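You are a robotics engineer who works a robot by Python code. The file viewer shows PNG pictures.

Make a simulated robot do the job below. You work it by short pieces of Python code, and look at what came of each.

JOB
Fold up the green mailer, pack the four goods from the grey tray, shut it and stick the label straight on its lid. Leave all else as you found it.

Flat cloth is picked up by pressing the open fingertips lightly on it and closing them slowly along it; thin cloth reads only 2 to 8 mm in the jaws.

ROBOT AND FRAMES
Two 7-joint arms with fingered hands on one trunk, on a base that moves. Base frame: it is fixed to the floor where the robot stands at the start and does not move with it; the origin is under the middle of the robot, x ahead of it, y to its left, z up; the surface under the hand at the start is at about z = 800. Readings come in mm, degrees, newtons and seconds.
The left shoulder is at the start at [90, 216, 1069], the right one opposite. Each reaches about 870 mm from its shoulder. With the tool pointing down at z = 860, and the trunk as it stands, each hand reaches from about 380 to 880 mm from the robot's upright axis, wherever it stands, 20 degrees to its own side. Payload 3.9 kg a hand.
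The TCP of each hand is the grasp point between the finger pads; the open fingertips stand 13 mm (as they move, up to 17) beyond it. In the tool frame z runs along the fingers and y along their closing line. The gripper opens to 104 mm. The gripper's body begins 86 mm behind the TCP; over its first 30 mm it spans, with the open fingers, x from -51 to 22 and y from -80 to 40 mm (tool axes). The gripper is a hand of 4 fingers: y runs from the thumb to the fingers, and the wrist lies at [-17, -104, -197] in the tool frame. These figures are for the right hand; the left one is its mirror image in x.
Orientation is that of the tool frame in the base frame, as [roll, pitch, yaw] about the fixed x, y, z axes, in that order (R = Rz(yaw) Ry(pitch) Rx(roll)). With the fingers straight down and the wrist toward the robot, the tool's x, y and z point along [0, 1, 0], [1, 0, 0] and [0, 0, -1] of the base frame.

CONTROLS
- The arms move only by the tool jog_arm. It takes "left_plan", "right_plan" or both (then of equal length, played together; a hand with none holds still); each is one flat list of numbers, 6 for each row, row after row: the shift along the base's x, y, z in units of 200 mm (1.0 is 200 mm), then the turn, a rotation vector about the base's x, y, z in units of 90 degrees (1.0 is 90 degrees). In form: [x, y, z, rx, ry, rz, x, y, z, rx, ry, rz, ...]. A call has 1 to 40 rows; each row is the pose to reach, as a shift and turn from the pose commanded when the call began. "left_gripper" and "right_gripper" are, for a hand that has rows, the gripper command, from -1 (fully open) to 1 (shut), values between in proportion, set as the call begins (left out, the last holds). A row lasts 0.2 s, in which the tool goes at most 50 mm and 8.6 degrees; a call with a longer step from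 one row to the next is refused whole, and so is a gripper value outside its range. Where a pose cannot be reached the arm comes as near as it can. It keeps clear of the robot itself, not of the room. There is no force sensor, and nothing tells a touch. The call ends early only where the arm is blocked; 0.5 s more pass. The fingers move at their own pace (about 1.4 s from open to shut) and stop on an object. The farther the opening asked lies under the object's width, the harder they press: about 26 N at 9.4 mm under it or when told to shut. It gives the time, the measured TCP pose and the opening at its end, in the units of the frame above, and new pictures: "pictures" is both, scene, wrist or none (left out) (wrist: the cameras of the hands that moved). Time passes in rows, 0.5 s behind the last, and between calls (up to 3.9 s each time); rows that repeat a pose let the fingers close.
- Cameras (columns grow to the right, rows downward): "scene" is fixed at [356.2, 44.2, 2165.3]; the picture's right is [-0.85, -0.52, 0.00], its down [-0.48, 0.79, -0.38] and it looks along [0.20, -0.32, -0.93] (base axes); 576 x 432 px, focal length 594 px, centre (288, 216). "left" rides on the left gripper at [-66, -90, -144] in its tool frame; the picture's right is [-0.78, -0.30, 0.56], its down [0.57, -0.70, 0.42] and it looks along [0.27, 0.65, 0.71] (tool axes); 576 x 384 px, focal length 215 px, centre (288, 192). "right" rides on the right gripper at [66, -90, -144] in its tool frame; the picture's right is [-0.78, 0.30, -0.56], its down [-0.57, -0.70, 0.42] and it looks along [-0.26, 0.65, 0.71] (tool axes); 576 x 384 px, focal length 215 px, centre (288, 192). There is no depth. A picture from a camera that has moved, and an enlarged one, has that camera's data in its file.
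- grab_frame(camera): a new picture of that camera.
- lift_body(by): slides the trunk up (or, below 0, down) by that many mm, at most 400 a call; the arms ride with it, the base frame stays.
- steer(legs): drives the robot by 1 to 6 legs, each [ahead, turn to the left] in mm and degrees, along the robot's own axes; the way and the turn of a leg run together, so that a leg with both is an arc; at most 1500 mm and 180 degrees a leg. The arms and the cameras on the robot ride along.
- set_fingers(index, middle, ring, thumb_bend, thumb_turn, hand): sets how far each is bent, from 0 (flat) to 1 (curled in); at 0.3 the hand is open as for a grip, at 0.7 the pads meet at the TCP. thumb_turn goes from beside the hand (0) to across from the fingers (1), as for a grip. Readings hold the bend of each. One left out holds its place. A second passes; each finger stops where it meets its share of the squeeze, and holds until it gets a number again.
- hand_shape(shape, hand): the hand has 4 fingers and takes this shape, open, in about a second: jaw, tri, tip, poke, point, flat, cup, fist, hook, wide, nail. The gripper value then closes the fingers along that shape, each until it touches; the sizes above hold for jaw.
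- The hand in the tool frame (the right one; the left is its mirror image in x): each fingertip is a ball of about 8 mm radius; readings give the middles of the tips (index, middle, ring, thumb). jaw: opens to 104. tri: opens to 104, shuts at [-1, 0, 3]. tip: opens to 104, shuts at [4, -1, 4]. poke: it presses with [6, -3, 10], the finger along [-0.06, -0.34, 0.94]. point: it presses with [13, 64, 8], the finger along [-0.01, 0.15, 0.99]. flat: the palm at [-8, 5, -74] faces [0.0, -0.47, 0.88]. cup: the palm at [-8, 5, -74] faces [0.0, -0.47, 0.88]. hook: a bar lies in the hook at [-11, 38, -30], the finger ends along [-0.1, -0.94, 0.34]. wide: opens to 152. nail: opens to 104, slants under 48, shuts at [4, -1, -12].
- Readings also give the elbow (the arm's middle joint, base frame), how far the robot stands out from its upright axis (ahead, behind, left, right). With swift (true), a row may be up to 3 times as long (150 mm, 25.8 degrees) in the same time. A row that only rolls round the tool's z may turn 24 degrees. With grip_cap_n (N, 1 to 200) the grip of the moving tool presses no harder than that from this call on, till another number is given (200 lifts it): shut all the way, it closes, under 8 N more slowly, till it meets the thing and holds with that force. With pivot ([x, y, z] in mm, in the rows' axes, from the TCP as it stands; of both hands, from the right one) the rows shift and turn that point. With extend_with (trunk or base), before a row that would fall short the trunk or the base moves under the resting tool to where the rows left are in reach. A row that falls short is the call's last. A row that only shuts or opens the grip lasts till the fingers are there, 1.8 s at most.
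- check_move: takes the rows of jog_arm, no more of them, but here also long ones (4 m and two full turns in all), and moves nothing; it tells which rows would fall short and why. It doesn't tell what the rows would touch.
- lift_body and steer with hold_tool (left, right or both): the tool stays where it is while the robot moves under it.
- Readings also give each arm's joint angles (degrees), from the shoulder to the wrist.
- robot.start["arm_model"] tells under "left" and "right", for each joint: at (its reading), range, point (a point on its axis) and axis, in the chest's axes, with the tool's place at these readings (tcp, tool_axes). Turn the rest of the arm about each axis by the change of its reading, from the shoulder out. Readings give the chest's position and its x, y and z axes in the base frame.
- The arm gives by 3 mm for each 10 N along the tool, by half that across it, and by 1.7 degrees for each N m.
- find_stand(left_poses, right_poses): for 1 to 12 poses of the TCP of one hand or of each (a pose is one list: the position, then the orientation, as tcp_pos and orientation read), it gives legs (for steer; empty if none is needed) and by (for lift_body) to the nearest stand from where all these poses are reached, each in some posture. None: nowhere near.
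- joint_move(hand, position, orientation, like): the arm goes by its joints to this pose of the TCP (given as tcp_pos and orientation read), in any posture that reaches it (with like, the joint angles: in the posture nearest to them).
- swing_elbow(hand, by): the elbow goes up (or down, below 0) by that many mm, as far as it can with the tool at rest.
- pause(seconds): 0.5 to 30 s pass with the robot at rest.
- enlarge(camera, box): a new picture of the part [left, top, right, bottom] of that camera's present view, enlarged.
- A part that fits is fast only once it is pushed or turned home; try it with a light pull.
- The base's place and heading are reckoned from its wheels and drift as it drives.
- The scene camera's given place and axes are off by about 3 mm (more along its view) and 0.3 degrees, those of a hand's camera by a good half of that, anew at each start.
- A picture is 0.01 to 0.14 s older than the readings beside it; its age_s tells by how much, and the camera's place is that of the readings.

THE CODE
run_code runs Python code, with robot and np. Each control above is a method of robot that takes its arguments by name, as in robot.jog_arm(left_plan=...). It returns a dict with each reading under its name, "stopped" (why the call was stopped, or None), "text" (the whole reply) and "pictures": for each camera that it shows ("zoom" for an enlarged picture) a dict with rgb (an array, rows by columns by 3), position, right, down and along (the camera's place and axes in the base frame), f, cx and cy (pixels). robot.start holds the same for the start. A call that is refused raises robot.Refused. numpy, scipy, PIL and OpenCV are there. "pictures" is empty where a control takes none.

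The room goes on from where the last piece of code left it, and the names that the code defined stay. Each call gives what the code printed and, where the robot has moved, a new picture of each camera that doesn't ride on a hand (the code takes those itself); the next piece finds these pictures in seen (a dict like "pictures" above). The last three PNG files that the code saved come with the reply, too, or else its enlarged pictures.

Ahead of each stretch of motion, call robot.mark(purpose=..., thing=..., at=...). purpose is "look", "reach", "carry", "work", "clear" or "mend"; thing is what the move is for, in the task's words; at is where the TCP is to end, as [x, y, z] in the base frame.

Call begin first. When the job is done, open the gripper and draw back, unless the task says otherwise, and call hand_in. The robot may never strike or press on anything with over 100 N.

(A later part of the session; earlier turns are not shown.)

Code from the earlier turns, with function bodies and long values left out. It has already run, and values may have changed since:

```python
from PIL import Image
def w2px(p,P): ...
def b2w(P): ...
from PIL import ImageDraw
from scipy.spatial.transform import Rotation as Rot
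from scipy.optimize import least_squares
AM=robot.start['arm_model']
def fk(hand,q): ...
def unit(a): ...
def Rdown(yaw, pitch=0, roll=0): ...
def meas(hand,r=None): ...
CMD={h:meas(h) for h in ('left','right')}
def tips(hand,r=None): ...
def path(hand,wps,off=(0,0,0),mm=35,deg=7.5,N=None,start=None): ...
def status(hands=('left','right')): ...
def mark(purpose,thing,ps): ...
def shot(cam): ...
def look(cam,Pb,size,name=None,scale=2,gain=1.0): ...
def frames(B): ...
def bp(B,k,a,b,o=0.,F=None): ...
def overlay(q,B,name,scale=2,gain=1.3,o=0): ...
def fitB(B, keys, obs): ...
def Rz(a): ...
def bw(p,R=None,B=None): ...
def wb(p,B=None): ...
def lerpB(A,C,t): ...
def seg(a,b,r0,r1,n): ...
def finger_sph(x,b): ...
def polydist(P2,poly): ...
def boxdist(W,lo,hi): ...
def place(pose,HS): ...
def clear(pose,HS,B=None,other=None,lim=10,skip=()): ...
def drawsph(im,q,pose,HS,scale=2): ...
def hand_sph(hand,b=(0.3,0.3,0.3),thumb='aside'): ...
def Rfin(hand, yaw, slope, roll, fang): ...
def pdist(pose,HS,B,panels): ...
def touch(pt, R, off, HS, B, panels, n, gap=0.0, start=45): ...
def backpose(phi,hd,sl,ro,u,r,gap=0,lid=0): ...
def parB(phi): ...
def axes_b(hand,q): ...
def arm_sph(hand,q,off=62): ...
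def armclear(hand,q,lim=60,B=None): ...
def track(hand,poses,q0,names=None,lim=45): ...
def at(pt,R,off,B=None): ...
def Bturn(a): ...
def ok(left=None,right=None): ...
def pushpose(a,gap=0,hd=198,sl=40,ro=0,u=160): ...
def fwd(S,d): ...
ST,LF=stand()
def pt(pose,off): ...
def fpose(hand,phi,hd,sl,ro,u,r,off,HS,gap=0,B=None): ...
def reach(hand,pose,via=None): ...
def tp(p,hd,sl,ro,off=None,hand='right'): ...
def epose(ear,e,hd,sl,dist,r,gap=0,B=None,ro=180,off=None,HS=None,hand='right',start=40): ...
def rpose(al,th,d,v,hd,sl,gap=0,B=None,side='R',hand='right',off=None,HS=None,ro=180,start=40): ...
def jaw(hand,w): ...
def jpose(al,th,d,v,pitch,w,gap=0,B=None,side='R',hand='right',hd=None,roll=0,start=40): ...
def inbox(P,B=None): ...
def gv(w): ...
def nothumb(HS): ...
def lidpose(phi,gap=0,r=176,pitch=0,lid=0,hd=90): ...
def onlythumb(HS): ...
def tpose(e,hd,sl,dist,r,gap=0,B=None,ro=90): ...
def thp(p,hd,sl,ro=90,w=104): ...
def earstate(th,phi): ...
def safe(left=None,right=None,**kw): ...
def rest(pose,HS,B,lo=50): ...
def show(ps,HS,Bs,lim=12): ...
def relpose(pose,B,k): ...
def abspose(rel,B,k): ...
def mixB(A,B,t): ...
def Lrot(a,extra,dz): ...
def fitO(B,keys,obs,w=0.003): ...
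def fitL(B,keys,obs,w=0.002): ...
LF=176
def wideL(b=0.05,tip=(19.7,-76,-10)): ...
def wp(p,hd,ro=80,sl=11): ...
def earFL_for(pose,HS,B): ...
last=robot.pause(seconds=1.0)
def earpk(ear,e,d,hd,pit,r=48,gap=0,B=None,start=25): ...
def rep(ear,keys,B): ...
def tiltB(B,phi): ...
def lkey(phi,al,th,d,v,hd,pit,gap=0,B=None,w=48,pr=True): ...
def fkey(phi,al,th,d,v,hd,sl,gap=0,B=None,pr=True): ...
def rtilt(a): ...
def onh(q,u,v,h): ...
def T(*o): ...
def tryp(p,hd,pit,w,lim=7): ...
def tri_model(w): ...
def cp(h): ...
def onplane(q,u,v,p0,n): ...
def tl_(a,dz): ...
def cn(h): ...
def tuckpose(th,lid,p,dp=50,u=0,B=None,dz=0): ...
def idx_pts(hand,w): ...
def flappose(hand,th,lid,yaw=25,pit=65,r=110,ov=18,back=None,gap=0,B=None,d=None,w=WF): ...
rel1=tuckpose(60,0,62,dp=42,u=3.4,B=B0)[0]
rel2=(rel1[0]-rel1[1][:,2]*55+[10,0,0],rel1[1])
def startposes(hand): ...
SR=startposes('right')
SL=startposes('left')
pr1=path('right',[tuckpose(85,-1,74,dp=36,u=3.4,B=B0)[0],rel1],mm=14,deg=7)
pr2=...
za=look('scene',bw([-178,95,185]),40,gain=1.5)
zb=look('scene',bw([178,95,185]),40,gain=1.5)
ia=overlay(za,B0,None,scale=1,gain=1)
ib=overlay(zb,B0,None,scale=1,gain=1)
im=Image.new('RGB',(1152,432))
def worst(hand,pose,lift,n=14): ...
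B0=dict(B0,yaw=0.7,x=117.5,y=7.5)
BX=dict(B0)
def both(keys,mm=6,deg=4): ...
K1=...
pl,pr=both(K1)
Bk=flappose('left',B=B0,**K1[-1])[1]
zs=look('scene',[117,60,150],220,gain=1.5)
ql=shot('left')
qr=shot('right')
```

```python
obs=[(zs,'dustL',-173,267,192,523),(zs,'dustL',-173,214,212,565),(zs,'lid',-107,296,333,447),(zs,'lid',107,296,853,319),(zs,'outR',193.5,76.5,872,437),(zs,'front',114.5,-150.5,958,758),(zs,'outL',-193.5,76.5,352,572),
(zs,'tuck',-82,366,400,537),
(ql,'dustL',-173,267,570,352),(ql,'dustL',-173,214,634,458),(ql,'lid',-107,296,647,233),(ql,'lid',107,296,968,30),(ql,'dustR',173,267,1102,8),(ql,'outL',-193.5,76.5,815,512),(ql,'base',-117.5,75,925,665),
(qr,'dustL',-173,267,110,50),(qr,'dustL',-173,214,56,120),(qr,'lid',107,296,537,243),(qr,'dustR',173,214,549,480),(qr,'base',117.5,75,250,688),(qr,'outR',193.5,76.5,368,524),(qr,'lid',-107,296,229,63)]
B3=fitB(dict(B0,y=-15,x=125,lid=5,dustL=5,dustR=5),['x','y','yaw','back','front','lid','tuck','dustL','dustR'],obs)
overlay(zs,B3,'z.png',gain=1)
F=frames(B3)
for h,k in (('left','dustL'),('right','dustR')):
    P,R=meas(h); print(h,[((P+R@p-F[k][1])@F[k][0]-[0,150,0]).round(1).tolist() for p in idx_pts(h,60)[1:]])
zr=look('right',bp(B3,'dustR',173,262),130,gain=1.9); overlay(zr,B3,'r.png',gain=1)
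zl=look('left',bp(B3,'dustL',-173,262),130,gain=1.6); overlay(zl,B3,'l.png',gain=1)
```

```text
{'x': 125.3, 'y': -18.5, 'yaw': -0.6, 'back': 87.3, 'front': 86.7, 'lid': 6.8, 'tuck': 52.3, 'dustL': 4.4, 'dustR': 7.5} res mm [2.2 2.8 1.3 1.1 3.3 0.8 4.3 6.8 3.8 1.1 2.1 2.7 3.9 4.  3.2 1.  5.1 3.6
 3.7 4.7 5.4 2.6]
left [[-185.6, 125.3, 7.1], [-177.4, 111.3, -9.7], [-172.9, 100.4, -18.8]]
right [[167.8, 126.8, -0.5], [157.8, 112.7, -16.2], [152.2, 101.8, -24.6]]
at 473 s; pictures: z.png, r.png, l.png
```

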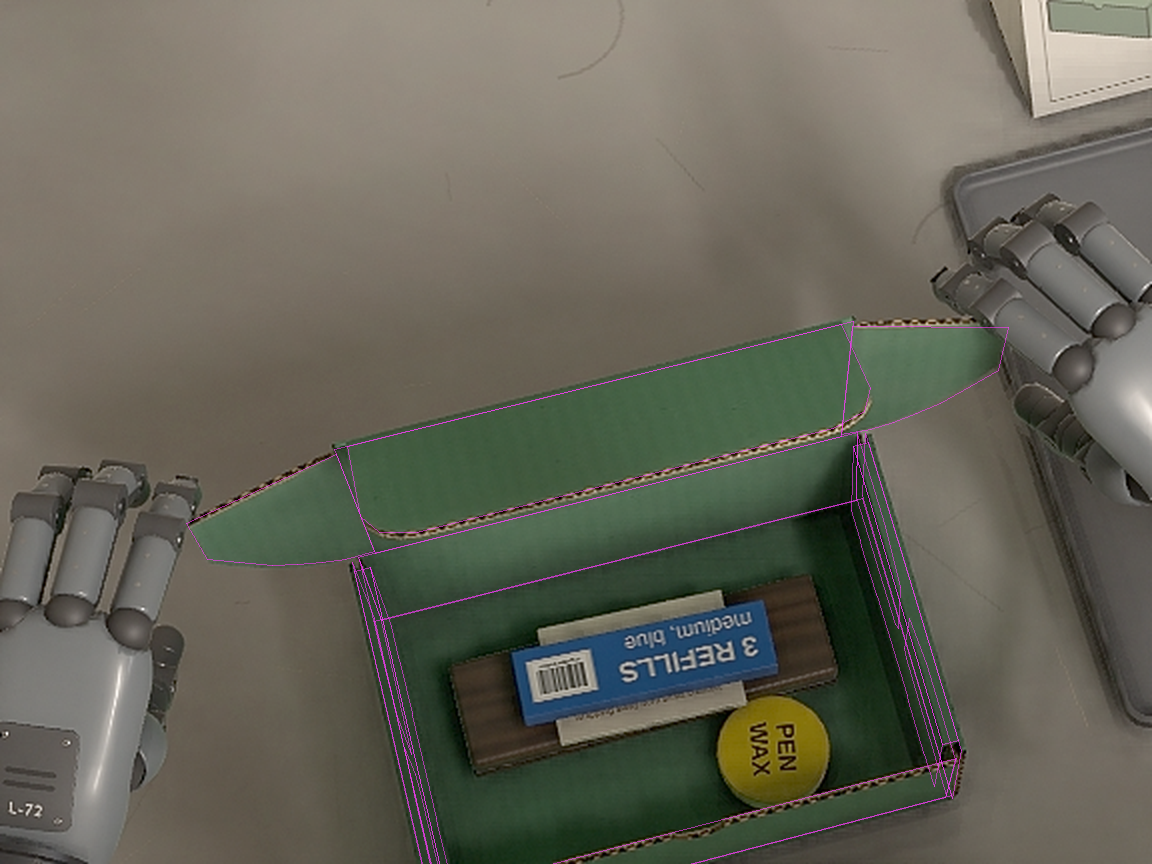

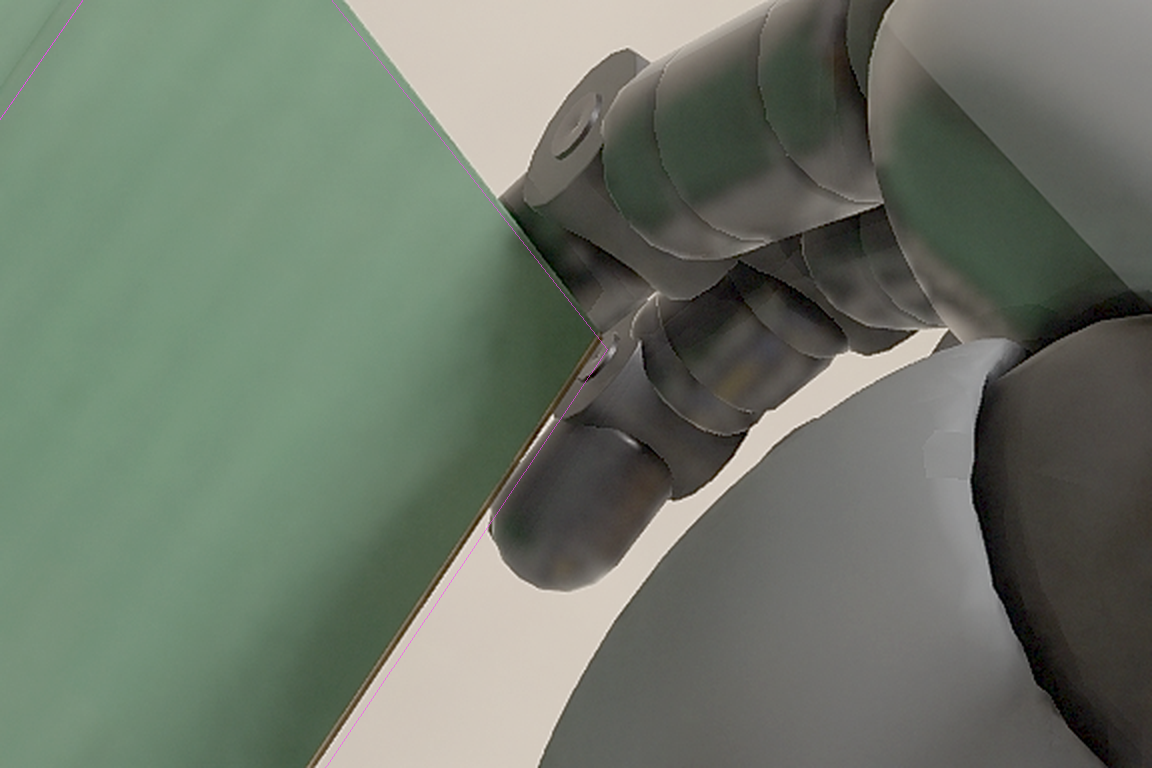

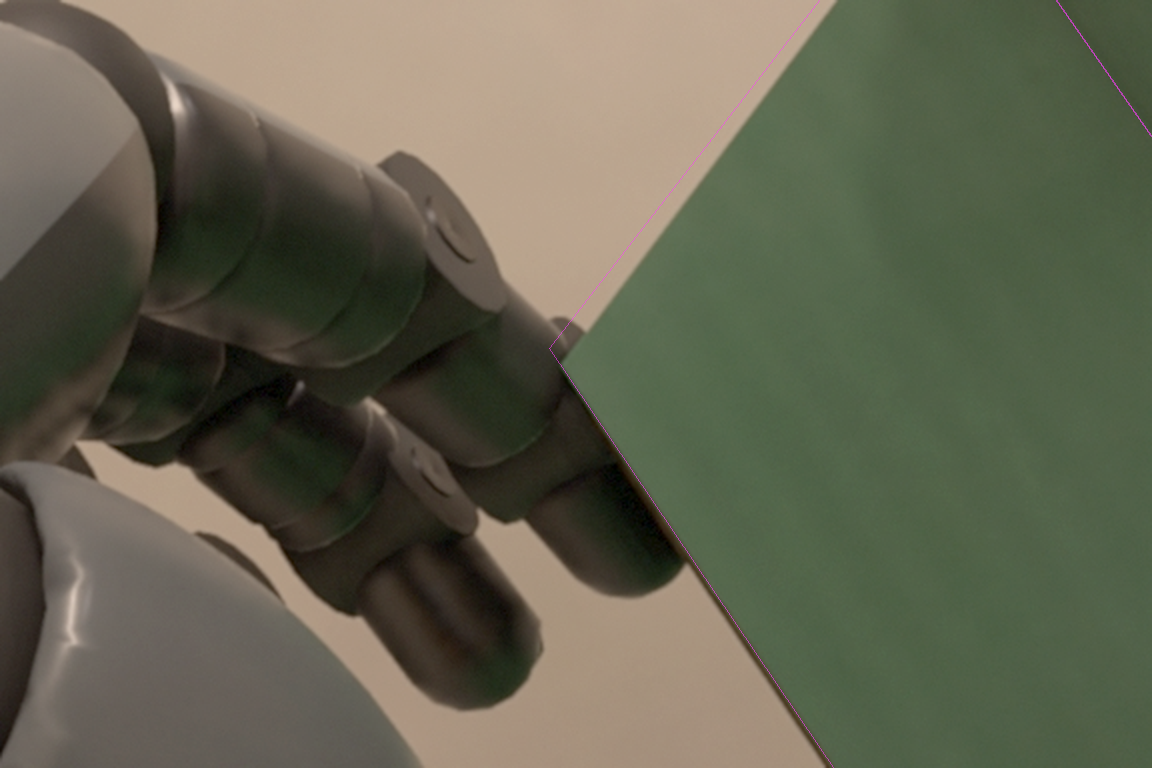

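```python
WF=104
def flappose(hand,th,lid,yaw=25,pit=55,r=103,ov=16,back=None,gap=0,B=None,d=None,w=None):
    w=w or WF; B=B or BX; su=1 if hand=='right' else -1; k='dustR' if su>0 else 'dustL'
    Bk=dict(B,dustR=th,dustL=th,lid=lid)
    if back is not None: Bk['back']=back
    R=Rz(Bk['yaw'])@Rdown(90+su*yaw,pit); I=idx_pts(hand,w); tip=I[3]; ax=unit((I[3]-I[1])*[0,1,1])
    n=Rz(Bk['yaw'])@np.array([su*np.cos(np.radians(yaw)),np.sin(np.radians(yaw)),0])
    if d is None:
        E=bp(Bk,k,su*173,150+r); T_=E+n*(9.3+gap)+R@ax*ov
    else:
        T_=bp(Bk,k,su*(106.5+d),150+r,-(9.3+gap))
    return (T_-R@tip,R),Bk
B0=dict(B3,lid=3,back=87,front=85,dustL=2,dustR=2,tuck=55); BX=dict(B0)
W={}
for h in ('left','right'):
    su=1 if h=='right' else -1
    S=flappose(h,2,3,yaw=8,gap=6,B=B0)[0]
    P,R=CMD[h]
    W[h]=[(P+[su*(24 if su>0 else 8),6,-6]-R[:,1]*14,R),(S[0]+[su*5,0,0],S[1]),S]
pl=path('left',W['left'],mm=10,deg=4,N=8); pr=path('right',W['right'],mm=10,deg=4,N=8)
for h,ps in (('left',pl),('right',pr)):
    for i,p in enumerate(ps):
        w=min(104,60+15*(i+1)); print(h,inbox(p[0]+p[1]@idx_pts(h,w)[3]).round(),clear(p,jaw(h,w)[0],B0,lim=8))
print(idx_pts('right',104), ok(pl,pr))
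```

```text
left [-176.   87.  176.] {'index/dustL': -5, 'indextip/dustL': 0}
left [-179.   90.  176.] {'index/dustL': -2, 'indextip/dustL': 4}
left [-181.   93.  177.] {'index/dustL': 0, 'indextip/dustL': 8}
left [-183.   94.  177.] {'index/dustL': 2}
left [-185.   94.  176.] {'index/dustL': 3}
left [-188.   94.  176.] {'index/dustL': 5}
left [-190.   94.  175.] {'index/dustL': 6}
left [-186.   94.  175.] {'index/dustL': 2}
right [160.  95. 178.] {'index/dustR': -9, 'indextip/dustR': 7}
right [166.  98. 179.] {'index/dustR': -8}
right [173. 101. 180.] {'index/dustR': -2}
right [178. 101. 177.] {'index/dustR': 2}
right [181.  99. 177.] {'index/dustR': 2}
right [184.  98. 176.] {'index/dustR': 3}
right [187.  96. 176.] {'index/dustR': 4}
right [190.  95. 175.] {'index/dustR': 6}
right [186.  94. 175.] {'index/dustR': 2}
[[ 12.   31.  -74. ]
 [ 12.   45.  -36. ]
 [ 11.   54.  -12. ]
 [ 10.5  59.    3. ]] every row is in reach
at 473 s; pictures: scene
```

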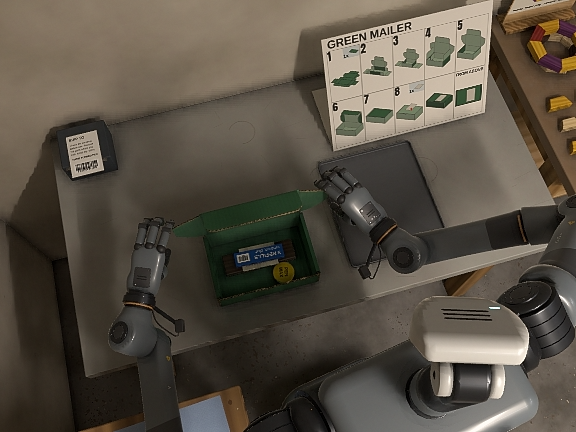

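```python
P,R=CMD['right']; W['right'][0]=(P+[28,5,-3]-R[:,1]*4,R)
pl=path('left',W['left'],mm=10,deg=4,N=8); pr=path('right',W['right'],mm=10,deg=4,N=8)
mark('mend','dust flaps of the mailer',pr)
safe(pl,pr,lg=-1.0,rg=-1.0)
zs=look('scene',[125,30,150],220,gain=1.5); overlay(zs,B0,'z.png',gain=1)
ql=shot('left'); overlay(ql,B0,'l.png'); qr=shot('right'); overlay(qr,B0,'r.png',gain=1.6)
```

```text
["left joints allow a turn about the tool's z of: [260.0, -50.0]", "right joints allow a turn about the tool's z of: [130.0, -220.0]"]
left tcp [-74.5  43.1 126.9] err [ 0.9 -0.2 -1.7] rot 0.3 w 95.7 q [-18.  28.  -6. 105. -26.  12.  52.] elb [ -67. -515.  166.]
   tips [[-57.8, 76.7, 172.3], [-80.0, 81.4, 173.6], [-104.2, 82.4, 176.4], [-80.2, 9.2, 76.6]] tool [[-11.4, 57.7, 2.9], [11.2, 59.5, 3.4], [35.3, 60.2, -0.3], [0.4, -60.9, 0.9]] bend [0.3, 0.3, 0.3, 0.36, 0.98]
right tcp [328.1  38.2 128.4] err [ 0.8 -0.6 -0.2] rot 1.0 w 96.1 q [ 27.  57. -82. 117. -60. -79. 115.] elb [ 697. -221.  271.]
   tips [[310.8, 73.2, 173.6], [333.7, 77.3, 174.8], [358.0, 78.4, 176.4], [333.0, 4.0, 79.3]] tool [[12.3, 58.4, 3.4], [-11.0, 59.9, 3.7], [-35.2, 59.8, 1.2], [0.0, -60.0, 0.8]] bend [0.3, 0.3, 0.3, 0.36, 0.98]
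at 477 s; pictures: scene, z.png, l.png, r.png
```

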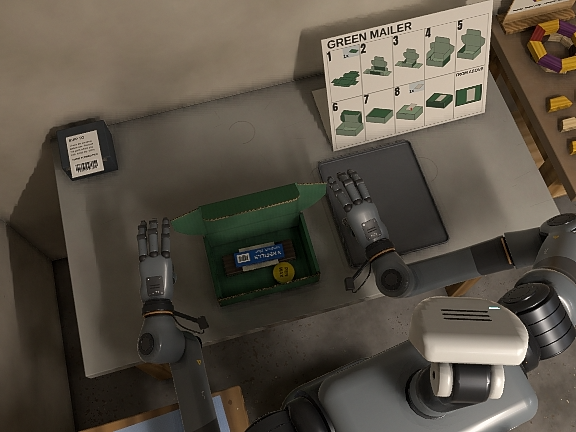

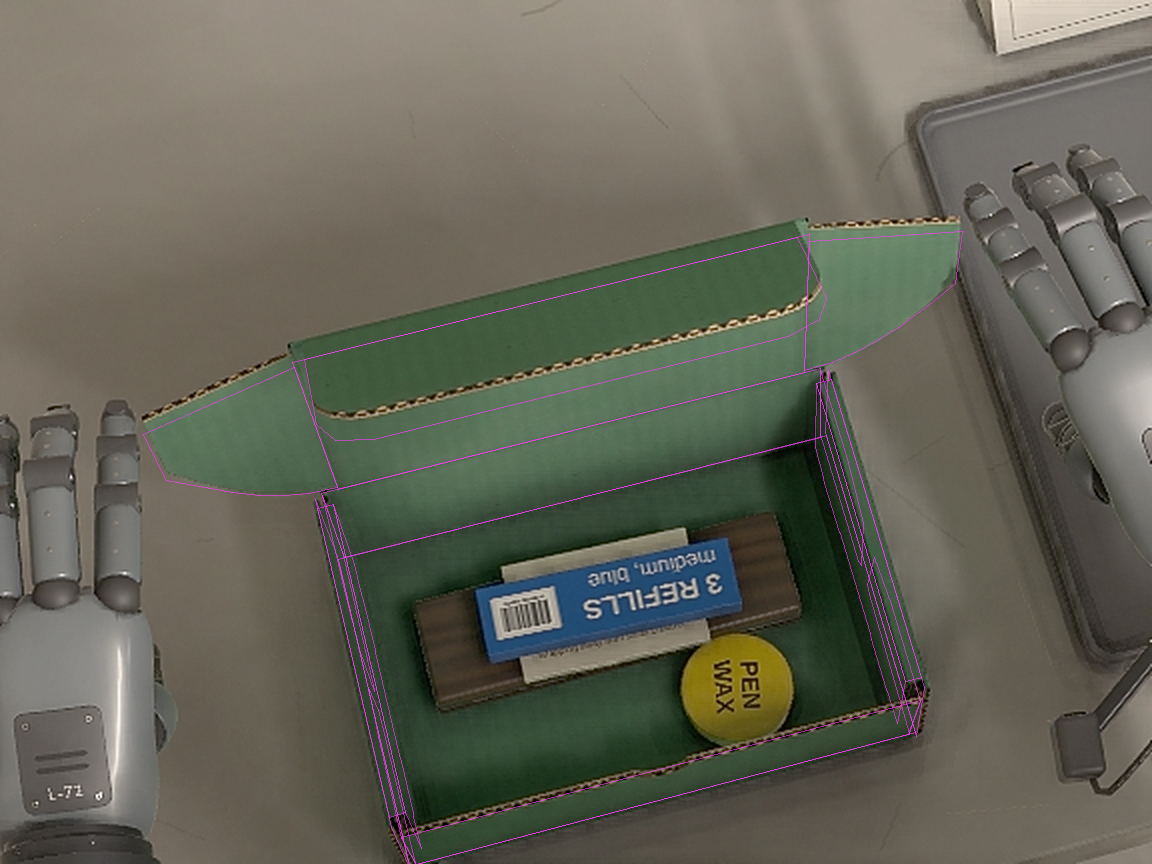

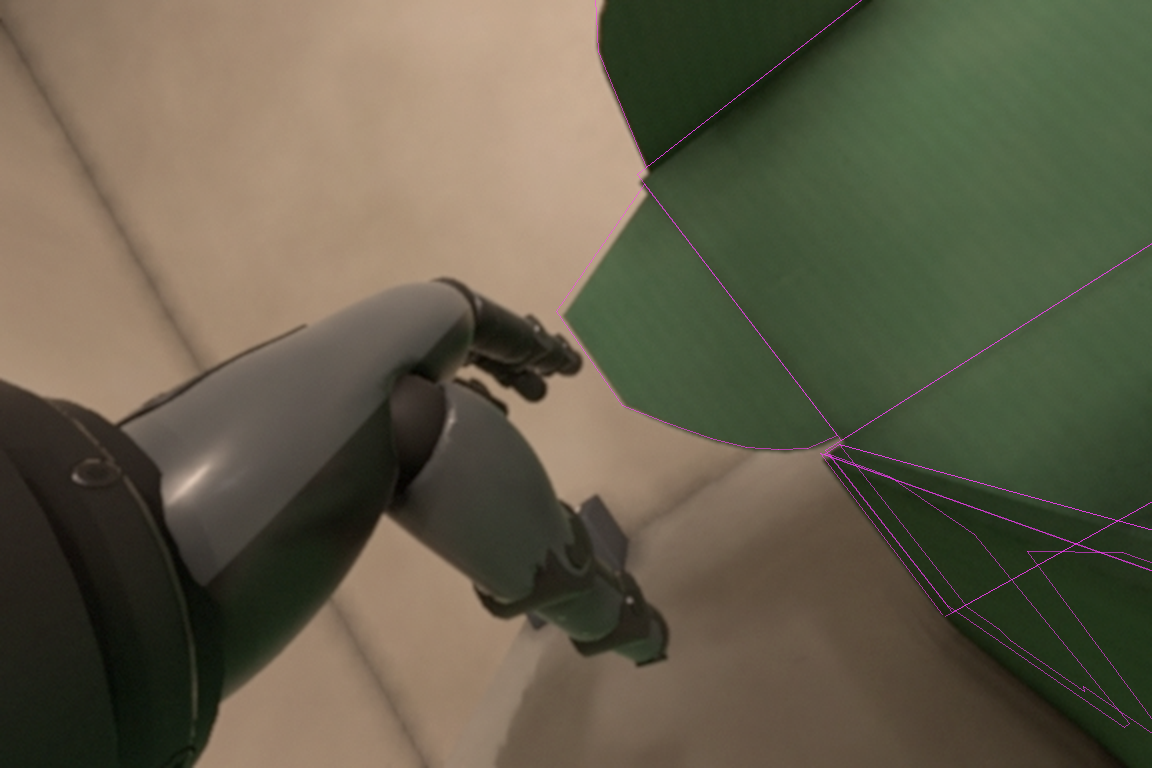

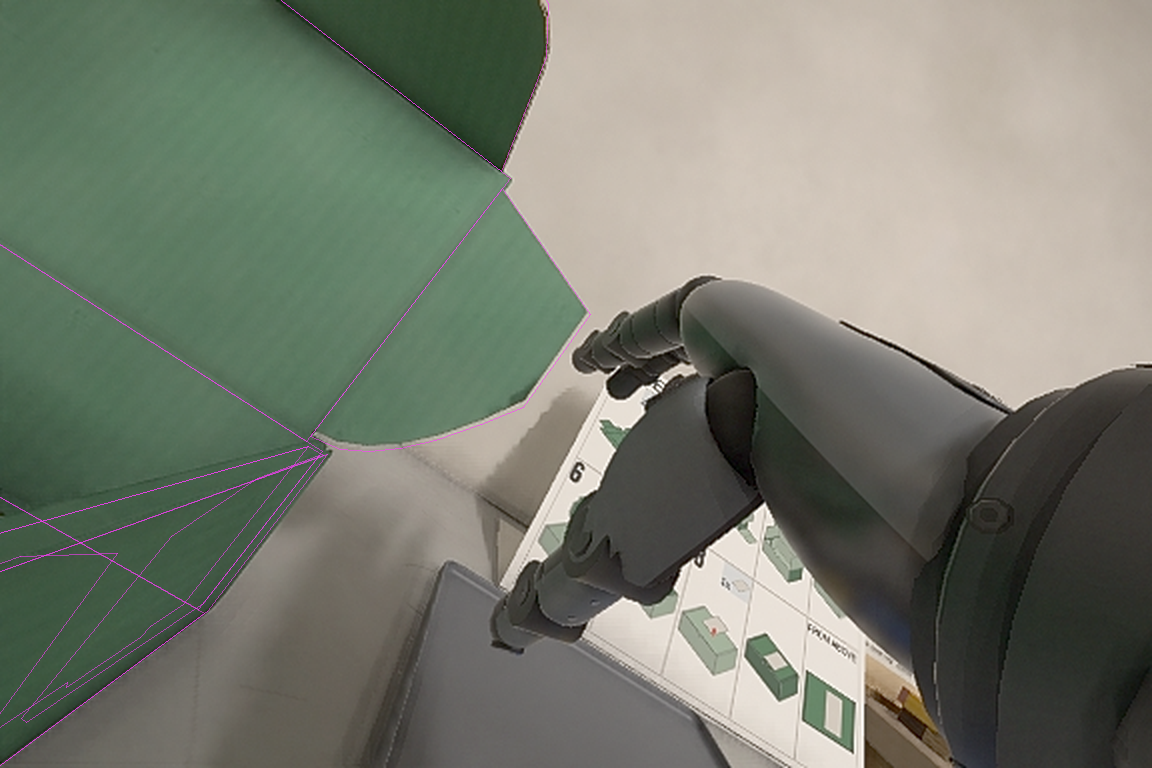

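```python
obs=[(zs,'dustL',-173,267,142,419),(zs,'dustL',-173,214,166,479),(zs,'lid',-107,296,289,345),(zs,'lid',107,296,807,220),(zs,'dustR',173,267,960,218),(zs,'dustR',173,214,956,280),(zs,'outR',193.5,76.5,835,373),(zs,'front',114.5,-150.5,922,699),(zs,'outL',-193.5,76.5,315,502),(zs,'front',-114.5,-150.5,402,833),
(ql,'dustL',-173,267,565,317),(ql,'dustL',-173,214,627,404),(ql,'lid',-107,296,641,181),(qr,'dustR',173,267,585,313),(qr,'dustR',173,214,522,400),(qr,'lid',107,296,511,180)]
B0=fitB(dict(B0,lid=0,dustL=0,dustR=0),['x','y','yaw','back','front','lid'],obs)
F=frames(B0)
for h,k in (('left','dustL'),('right','dustR')):
    P,R=meas(h); print(h,[((P+R@p-F[k][1])@F[k][0]-[0,150,0]).round(1).tolist() for p in idx_pts(h,104)[1:]],((tips(h)[0]-F[k][1])@F[k][0]-[0,150,0]).round(1))
print(armclear('left',np.array(last['left_joint angles']),90))
za=look('scene',bw([-178,95,178],B=B0),40,gain=1.5); zb=look('scene',bw([178,95,178],B=B0),40,gain=1.5)
ia=overlay(za,B0,None,scale=1,gain=1); ib=overlay(zb,B0,None,scale=1,gain=1)
for im,zz,h in ((ia,za,'left'),(ib,zb,'right')):
    d=ImageDraw.Draw(im); P,R=meas(h)
    for p in list(idx_pts(h,104)):
        c=w2px(zz,b2w(P+R@p)); d.ellipse([c[0]-3,c[1]-3,c[0]+3,c[1]+3],outline=(255,255,0))
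im=Image.new('RGB',(1152,432)); im.paste(ia,(0,0)); im.paste(ib,(576,0)); im.save('z.png')
for lift in (LF,LF+100):
  for kk in (dict(th=65,lid=0,yaw=22,pit=55),dict(th=100,lid=0,d=50,r=100,pit=50),dict(th=100,lid=25,d=50,r=98,back=88,pit=42)):
    LF0=LF; LF=lift
    for o in worst('left',flappose('left',B=B0,**kk)[0],lift)[2:5]: print(lift,kk['th'],kk['lid'],o)
    LF=LF0
```

```text
{'x': 125.5, 'y': -19.9, 'yaw': -0.7, 'back': 90.4, 'front': 86.9, 'lid': -5.2} res mm [0.4 1.5 1.2 0.8 0.6 0.5 2.2 0.7 0.9 0.7 2.9 1.7 1.4 2.7 3.9 3.2]
left [[-189.2, 105.9, 28.0], [-186.8, 101.5, 2.9], [-185.3, 98.2, -12.5]] [-184.5   97.2  -11.7]
right [[190.0, 107.4, 27.4], [187.5, 102.7, 2.3], [185.9, 99.3, -13.0]] [184.1  98.5 -12.8]
{'fore/table': 67, 'upper/table2': 48, 'elbow/table2': 19, 'fore/table2': 2}
176 65 0 (40, np.float64(0.0), [-108.0, -554.0, 214.0], {'elbow/table2': 50, 'fore/table2': 12})
176 65 0 (30, np.float64(0.0), [-70.0, -550.0, 187.0], {'elbow/table2': 28, 'fore/table2': -3})
176 65 0 (20, np.float64(0.0), [-29.0, -539.0, 165.0], {'upper/table2': 43, 'elbow/table2': 10, 'fore/table2': -12})
176 100 0 (40, np.float64(0.0), [-108.0, -559.0, 216.0], {'elbow/table2': 56, 'fore/table2': 21})
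176 100 0 (30, np.float64(0.0), [-69.0, -556.0, 189.0], {'elbow/table2': 35, 'fore/table2': 12})
176 100 0 (20, np.float64(0.0), [-28.0, -547.0, 168.0], {'upper/table2': 46, 'elbow/table2': 19, 'fore/table2': 2})
176 100 25 (40, np.float64(0.0), [-102.0, -584.0, 229.0], {'fore/table2': 22})
176 100 25 (30, np.float64(0.0), [-63.0, -582.0, 202.0], {'elbow/table2': 46, 'fore/table2': 18})
176 100 25 (20, np.float64(0.0), [-22.0, -573.0, 179.0], {'upper/table2': 57, 'elbow/table2': 29, 'fore/table2': 12})
276 65 0 (40, np.float64(0.0), [-110.0, -528.0, 302.0], {'fore/table2': 38})
276 65 0 (30, np.float64(0.0), [-70.0, -530.0, 278.0], {'fore/table2': 23})
276 65 0 (20, np.float64(0.0), [-29.0, -524.0, 259.0], {'fore/table2': 15})
276 100 0 (40, np.float64(0.0), [-108.0, -539.0, 306.0], {'fore/table2': 49})
276 100 0 (30, np.float64(0.0), [-67.0, -541.0, 282.0], {'fore/table2': 35})
276 100 0 (20, np.float64(0.0), [-26.0, -536.0, 263.0], {'fore/table2': 27})
276 100 25 (40, np.float64(0.0), [-102.0, -564.0, 315.0], {'fore/table2': 35})
276 100 25 (30, np.float64(0.0), [-62.0, -566.0, 292.0], {'fore/table2': 26})
276 100 25 (20, np.float64(0.0), [-21.0, -562.0, 273.0], {'fore/table2': 24})
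at 479 s; pictures: z.png
```

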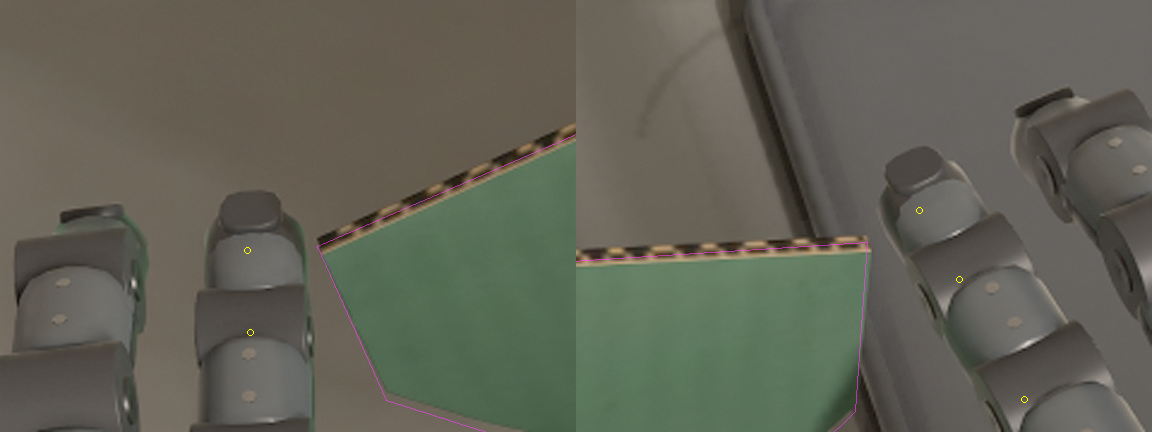

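```python
B0=fitB(dict(B0,back=88),['lid'],obs); BX=dict(B0)
mark('reach','dust flaps of the mailer',CMD['right'][0])
last=robot.lift_body(by=140,hold_tool='both'); print(last['text'][:200]); print(last['chest position'],last['stopped'])
LF=176+(last['chest position'][2]-1223.1); print(LF)
status()
print(armclear('left',np.array(last['left_joint angles']),90))
zs2=look('scene',[125,30,150],220,gain=1.5); overlay(zs2,B0,'z.png',gain=1)
```

```text
{'lid': -1.4} res mm [0.2 2.9 1.6 1.1 0.4 1.4 2.2 0.7 0.9 0.7 3.  1.6 1.4 2.7 3.8 2.7]
clock: 481.5
left_tcp_pos: [814.9, -185.8, 926.4]
left_orientation: [125.2, -0.2, 38.8]
left_grip_width: 95.7
left_shape: jaw
left_bend: [0.3, 0.3, 0.3, 0.36, 0.98]
left_fingertips: [[-11.4, 57.7, 2.9
[193.7, -101.2, 1361.0] None
313.9000000000001
left tcp [-74.3  43.3 126.4] err [ 1.1  0.  -2.2] rot 0.3 w 95.7 q [-12.  15.  -4.  78. -24.  31.  35.] elb [ -12. -472.  279.]
   tips [[-57.6, 76.9, 171.8], [-79.8, 81.6, 173.1], [-104.0, 82.6, 175.9], [-79.9, 9.4, 76.1]] tool [[-11.4, 57.7, 2.9], [11.2, 59.5, 3.4], [35.3, 60.2, -0.3], [0.4, -60.9, 0.9]] bend [0.3, 0.3, 0.3, 0.36, 0.98]
right tcp [328.4  37.7 128.1] err [ 1.1 -1.1 -0.5] rot 0.9 w 96.1 q [ 24.  44. -88.  89. -69. -78. 132.] elb [ 651. -229.  355.]
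   tips [[311.1, 72.6, 173.4], [334.0, 76.8, 174.6], [358.3, 78.0, 176.1], [333.2, 3.6, 79.0]] tool [[12.3, 58.4, 3.4], [-11.0, 59.9, 3.7], [-35.2, 59.8, 1.2], [0.0, -60.0, 0.8]] bend [0.3, 0.3, 0.3, 0.36, 0.98]
{'fore/table': 77, 'fore/table2': 46}
at 482 s; pictures: scene, z.png
```

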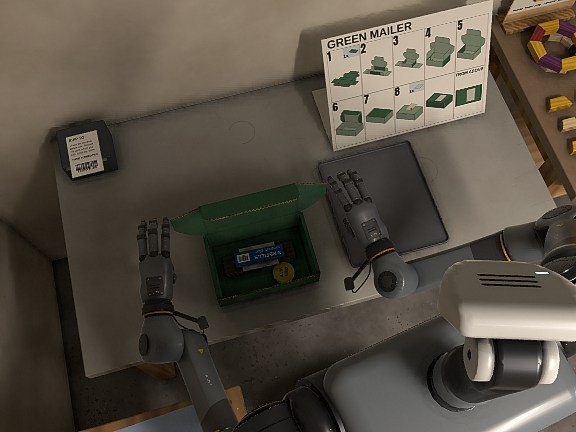

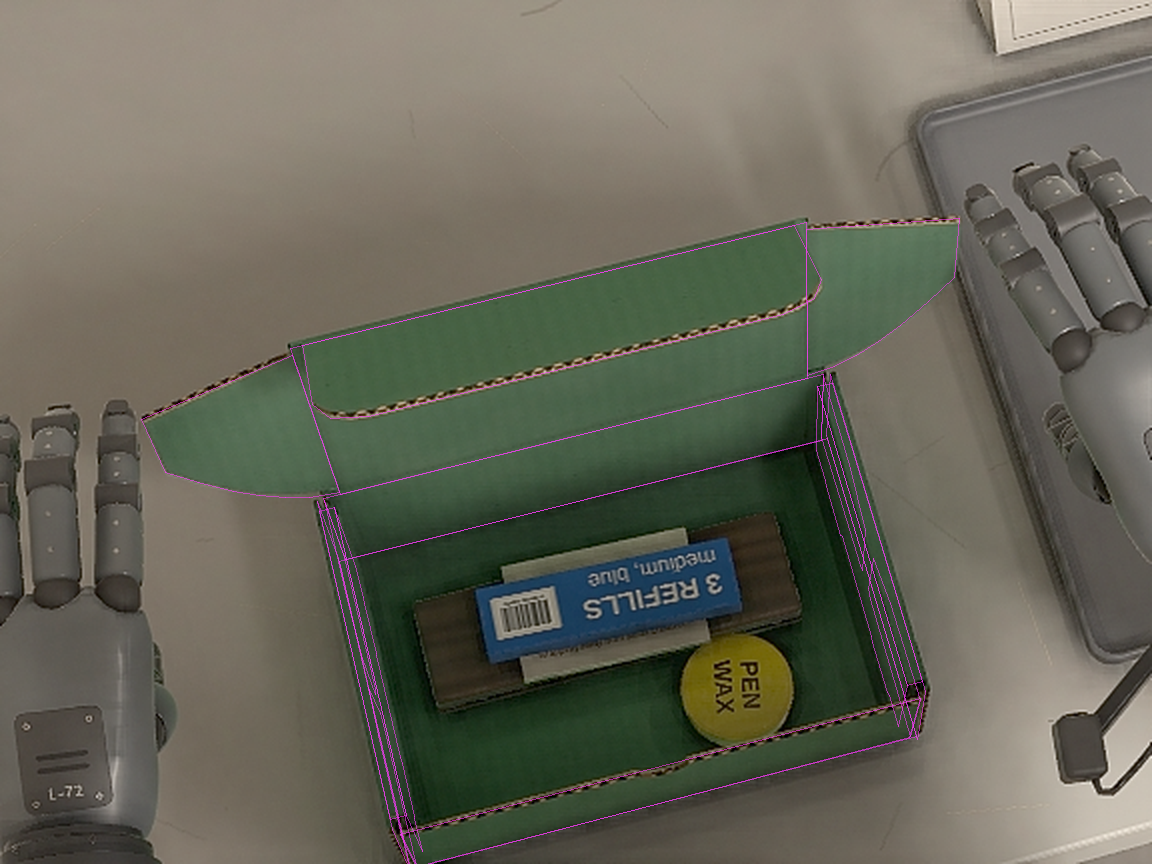

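```python
K1=[dict(th=0,lid=-1.4,gap=1.5,ov=15,yaw=8),dict(th=14,lid=2.5,gap=-0.7,ov=13,yaw=8),dict(th=25,lid=4.5,gap=-0.7,ov=13,yaw=8,r=102.5),dict(th=38,lid=4.5,gap=-0.7,ov=13,yaw=9,r=102)]
pl,pr=both(K1)
print([inbox(p[0]+p[1]@idx_pts('right',104)[3]).round(1).tolist() for p in pr])
mark('work','dust flaps of the mailer',pr)
safe(pl,pr)
Bk=flappose('left',B=B0,**K1[-1])[1]
zs=look('scene',[125,30,150],220,gain=1.5); overlay(zs,Bk,'z.png',gain=1)
ql=shot('left'); overlay(ql,Bk,'l.png'); qr=shot('right'); overlay(qr,Bk,'r.png',gain=1.6)
```

```text
[[183.7, 97.7, 175.3], [181.7, 99.6, 175.3], [180.9, 94.5, 175.4], [180.1, 89.4, 175.6], [179.3, 84.4, 175.7], [178.6, 79.3, 175.8], [177.8, 74.2, 175.9], [176.4, 69.1, 175.3], [175.0, 63.9, 174.8], [173.5, 58.7, 174.2], [170.8, 54.5, 173.9], [168.1, 50.2, 173.5], [165.4, 46.0, 173.2]]
["left joints allow a turn about the tool's z of: [230.0, -40.0]", "right joints allow a turn about the tool's z of: [110.0, -210.0]"]
left tcp [-56.8  -7.2 125.6] err [-1.  -1.4 -0.9] rot 0.6 w 92.7 q [-20.  14.  -4.  85. -25.  33.  34.] elb [   4. -518.  290.]
   tips [[-40.1, 26.0, 174.0], [-62.3, 31.0, 172.4], [-86.5, 32.2, 174.9], [-62.4, -40.9, 75.1]] tool [[-11.5, 60.0, 1.5], [11.2, 59.5, 3.4], [35.3, 60.2, -0.3], [0.4, -60.9, 0.9]] bend [0.31, 0.3, 0.3, 0.36, 0.98]
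right tcp [308.6 -11.7 129.5] err [ 1.5 -1.2  3. ] rot 0.6 w 96.1 q [ 21.  41. -90.  90. -72. -83. 130.] elb [ 640. -245.  345.]
   tips [[291.8, 22.1, 177.1], [314.5, 27.2, 176.1], [338.7, 28.5, 177.4], [313.0, -45.5, 80.1]] tool [[12.2, 59.4, 1.6], [-11.0, 59.9, 3.7], [-35.2, 59.8, 1.2], [0.0, -60.0, 0.8]] bend [0.29, 0.3, 0.3, 0.36, 0.98]
at 486 s; pictures: scene, z.png, l.png, r.png
```

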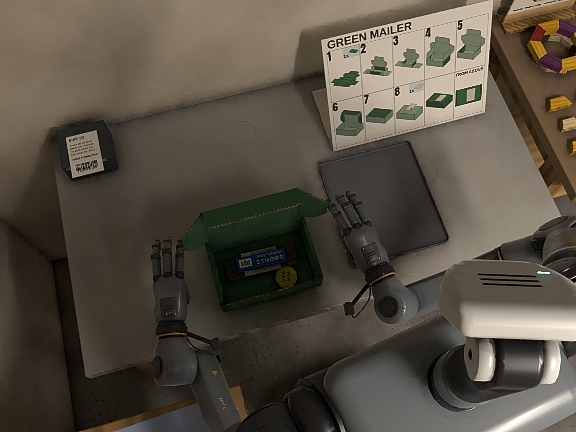

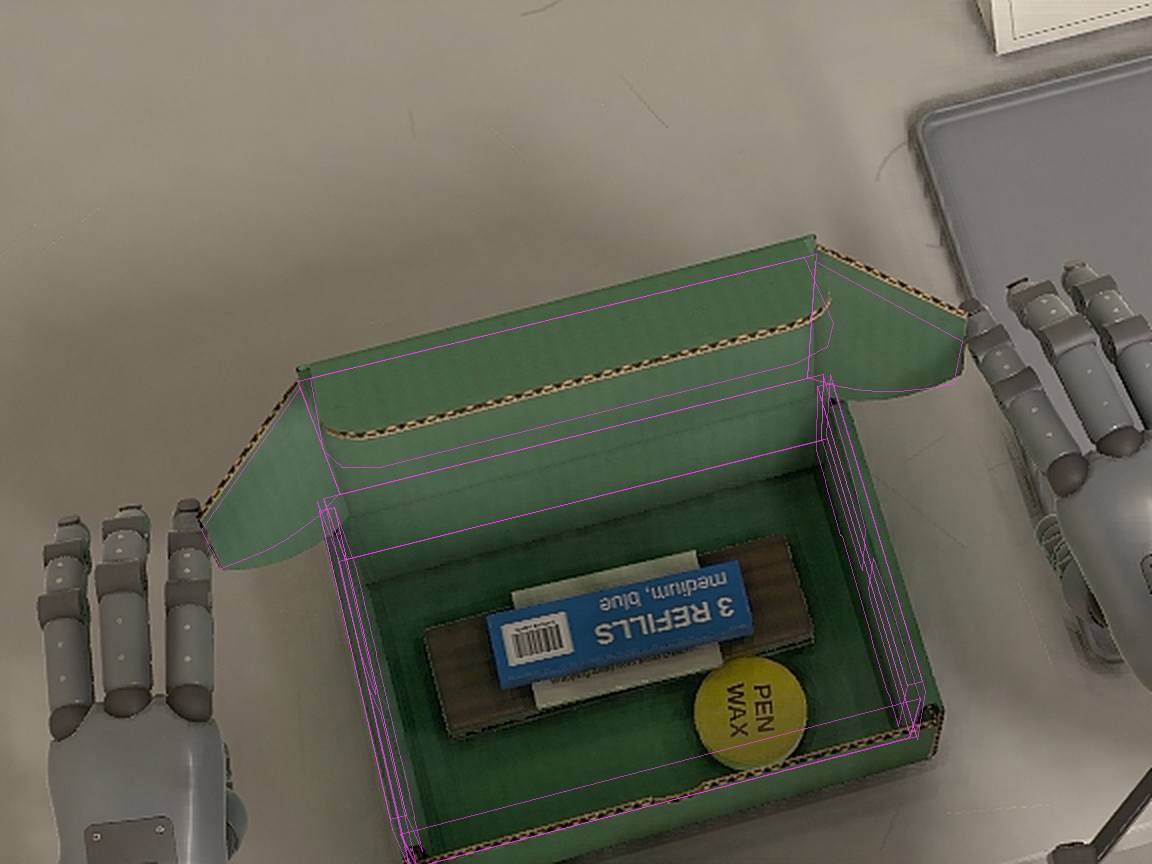

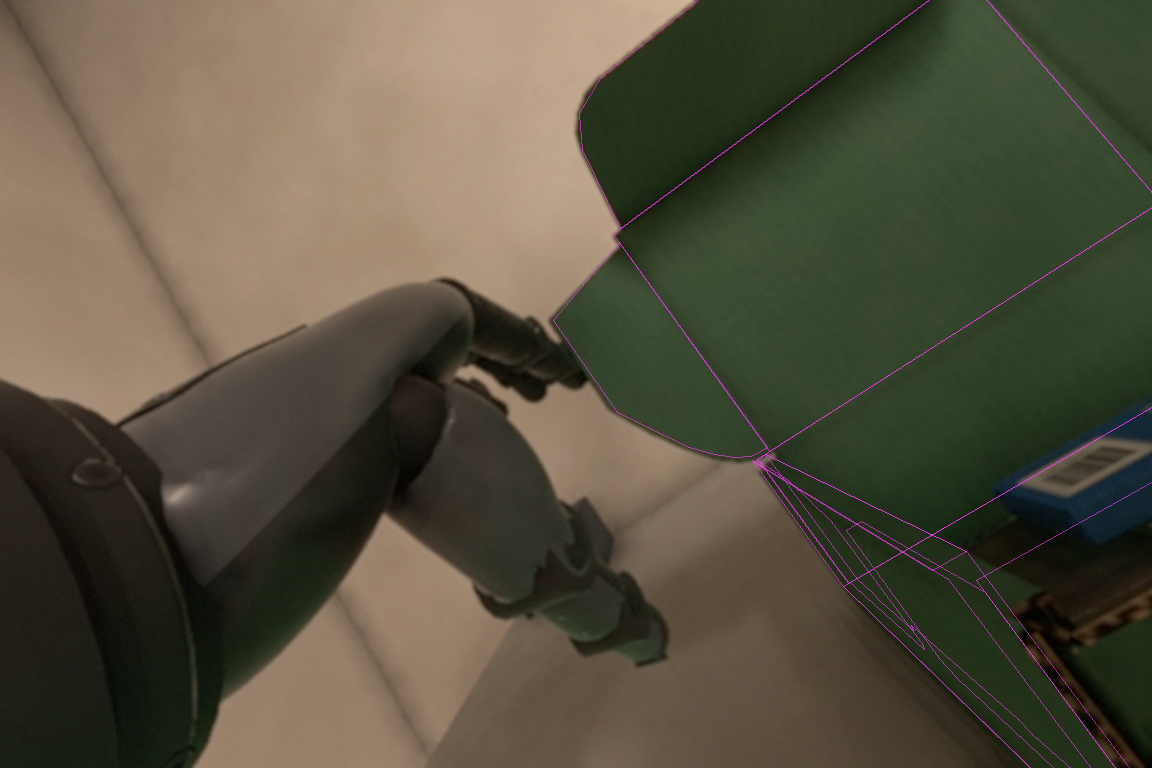

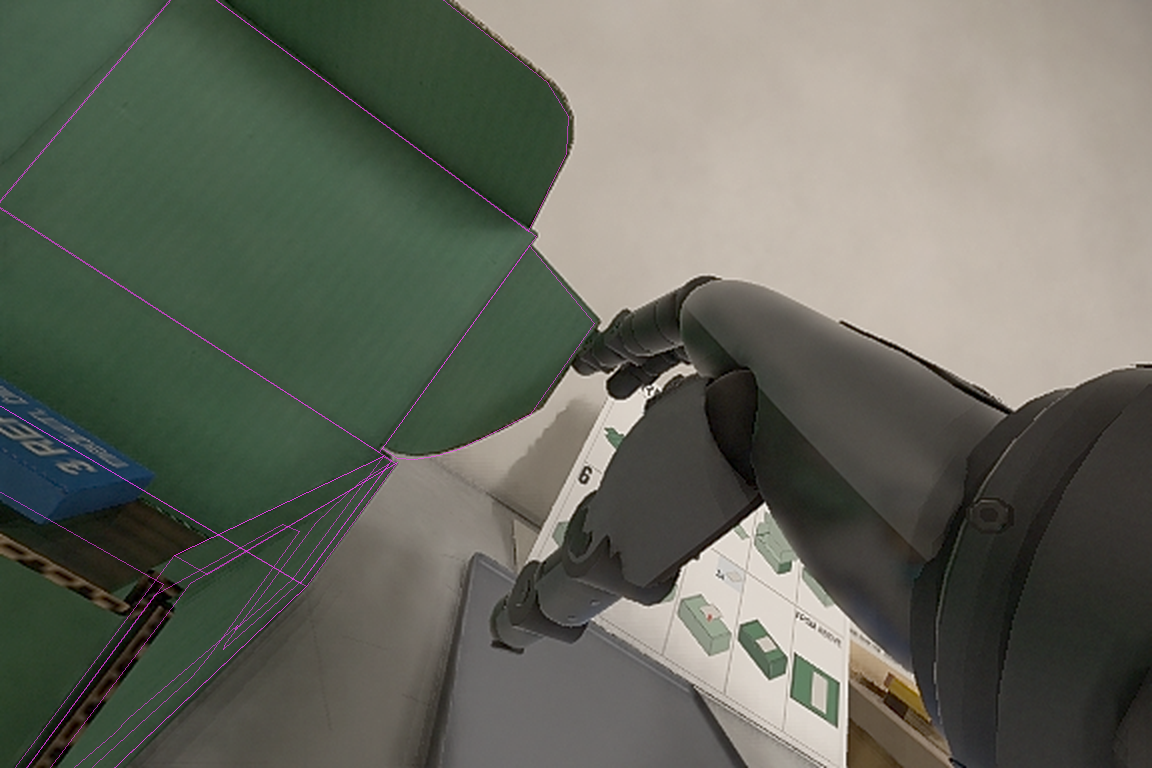

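```python
obs=[(zs,'dustL',-173,267,199,517),(zs,'dustL',-173,214,221,569),(zs,'lid',-107,296,297,369),(zs,'lid',107,296,815,238),(zs,'dustR',173,267,966,317),(zs,'dustR',173,214,961,374),(zs,'outR',193.5,76.5,847,402),(zs,'front',114.5,-150.5,935,722),(zs,'outL',-193.5,76.5,331,535),(zs,'front',-114.5,-150.5,415,860),
(ql,'dustL',-173,267,551,320),(ql,'dustL',-173,214,614,411),(ql,'lid',-107,296,613,236),(qr,'dustR',173,267,600,321),(qr,'dustR',173,214,541,408),(qr,'lid',107,296,537,235)]
B4=fitB(dict(Bk,y=-32,back=87.5),['x','y','yaw','front','lid','dustL','dustR'],obs)
def rel(B):
    F=frames(B)
    for h,k in (('left','dustL'),('right','dustR')):
        t=tips(h)[0]; L=(t-F[k][1])@F[k][0]; E=bp(B,k,(173 if h=='right' else -173),L[1])
        print(h,'d',round(abs(L[0])-106.5,1),'r',round(L[1]-150,1),'off',round(L[2],1),'tip-edge',(t-E).round(1),'tip box',inbox(t,B).round(1))
rel(B4)
def pair(B,name='z.png',size=40):
    im=Image.new('RGB',(1152,432))
    for i,h in enumerate(('left','right')):
        zz=look('scene',tips(h)[0],size,gain=1.5); a=overlay(zz,B,None,scale=1,gain=1); d=ImageDraw.Draw(a)
        c=w2px(zz,b2w(tips(h)[0])); d.ellipse([c[0]-3,c[1]-3,c[0]+3,c[1]+3],outline=(255,255,0)); im.paste(a,(576*i,0))
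    im.save(name)
pair(B4)
```

```text
{'x': 127.3, 'y': -34.0, 'yaw': -0.2, 'front': 88.4, 'lid': -2.6, 'dustL': 34.2, 'dustR': 34.4} res mm [1.7 1.4 0.8 0.7 1.  1.9 3.1 0.8 2.1 1.  2.7 3.6 2.  1.7 1.7 5. ]
left d 65.8 r 95.6 off -11.7 tip-edge [-6.  10.  -0.9] tip box [-167.5   59.5  174. ]
right d 65.0 r 98.3 off -7.5 tip-edge [ 3.   7.  -0.6] tip box [164.4  56.5 177.1]
at 488 s; pictures: z.png
```

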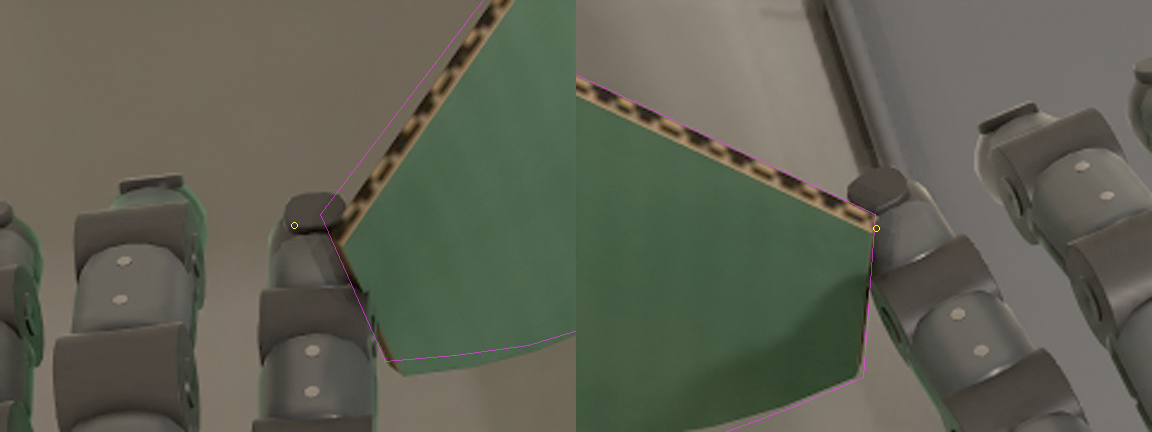

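```python
B0=dict(B4); BX=dict(B0)
OV={'left':12,'right':7}; DD={'left':51,'right':55}
OFS={}
for h in OV:
    p=flappose(h,36,B0['lid'],yaw=9,ov=OV[h],r=100.5,gap=-0.7,B=B0)[0]; OFS[h]=CMD[h][0]-p[0]; print(h,OFS[h].round(1))
def both2(keys,mm=6,deg=4,fo=None):
    W={}
    for h in OV:
        W[h]=[]
        for i,kk in enumerate(keys):
            kk=dict(kk); f=kk.pop('f',1.)
            if 'dd' in kk: kk['d']=DD[h]+kk.pop('dd')
            else: kk['ov']=OV[h]
            p=flappose(h,B=B0,**kk)[0]; W[h].append((p[0]+OFS[h]*[f,f,1],p[1]))
    out={'left':[],'right':[]}; st={h:CMD[h] for h in W}
    for i in range(len(keys)):
        n=max(len(path(h,[W[h][i]],off=idx_pts(h,104)[3]*0,mm=mm,deg=deg,start=st[h])) for h in W)
        for h in W: out[h]+=path(h,[W[h][i]],mm=mm,deg=deg,N=n,start=st[h]); st[h]=W[h][i]
    return out['left'],out['right']
L0=B0['lid']
K2=[dict(th=50,lid=L0,yaw=14,r=100.5,gap=-0.7),dict(th=66,lid=L0,yaw=20,r=100.5,gap=-0.7),dict(th=83,lid=L0,yaw=24,r=97.5+0.5,dd=2,gap=-0.3,pit=53),dict(th=100,lid=L0,yaw=26,r=98,dd=0,gap=-0.3,pit=50)]
pl,pr=both2(K2,mm=8,deg=4)
for a,b in zip(pl,pr): print(inbox(a[0]+a[1]@idx_pts('left',104)[3]).round(1),inbox(b[0]+b[1]@idx_pts('right',104)[3]).round(1))
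Bk=flappose('left',100,L0,B=B0)[1]
print(clear(pl[-1],jaw('left',104)[0],Bk,lim=15),clear(pr[-1],jaw('right',104)[0],Bk,lim=15,other=(pl[-1],jaw('left',104)[0])))
```

```text
left [-0.2  0.8 -3.7]
right [-4.  2. -5.]
[-160.9   56.1  173.7] [158.   52.8 173.7]
[-155.    50.5  174.2] [151.9  47.  174.2]
[-146.4   46.   174.6] [143.6  42.5 174.6]
[-137.8   41.3  175.1] [135.3  37.9 175.1]
[-129.9   38.9  175. ] [126.8  35.8 174.5]
[-122.1   36.4  174.9] [118.3  33.7 174. ]
[-114.4   36.3  174.9] [110.1  33.6 174. ]
[-106.7   36.2  174.9] [101.8  33.4 174. ]
{'index/dustL': 2, 'indextip/dustL': -2} {'index/dustR': -2, 'indextip/dustR': -6, 'middle/dustR': 14, 'middletip/dustR': 11}
at 488 s; pictures: none, as the robot has not moved
```

```python
K2[2]['f']=0.7; K2[3]['f']=0.5
pl,pr=both2(K2,mm=8,deg=4)
safe(pl,pr)
zs=look('scene',[125,10,150],190,gain=1.5); overlay(zs,Bk,'z.png',gain=1)
ql=shot('left'); overlay(ql,Bk,'l.png'); qr=shot('right'); overlay(qr,Bk,'r.png',gain=1.6)
```

```text
["left joints allow a turn about the tool's z of: [230.0, -70.0]", "right joints allow a turn about the tool's z of: [140.0, -140.0]"]
left tcp [ -6.3 -30.6 131.2] err [ 0.1 -1.3 -0.5] rot 0.2 w 93.4 q [-21.  28. -14.  89. -29.  36.  45.] elb [ -57. -531.  312.]
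   tips [[23.3, 0.4, 176.2], [1.6, 11.1, 174.5], [-21.1, 19.6, 177.3], [-23.5, -65.1, 84.0]] tool [[-13.0, 60.7, 2.3], [11.2, 59.5, 3.4], [35.3, 60.2, -0.3], [0.4, -60.9, 0.9]] bend [0.29, 0.3, 0.3, 0.36, 0.98]
right tcp [258.7 -34.5 132.5] err [ 0.6 -1.   1.8] rot 0.9 w 93.2 q [ 27.  46. -95.  97. -75. -68. 131.] elb [ 657. -220.  369.]
   tips [[233.6, -9.5, 163.3], [249.9, 8.0, 175.5], [272.5, 16.9, 177.1], [275.8, -69.0, 86.6]] tool [[11.4, 45.2, 5.2], [-11.0, 59.9, 3.7], [-35.2, 59.8, 1.2], [0.0, -60.0, 0.8]] bend [0.4, 0.3, 0.3, 0.36, 0.98]
at 494 s; pictures: scene, z.png, l.png, r.png
```

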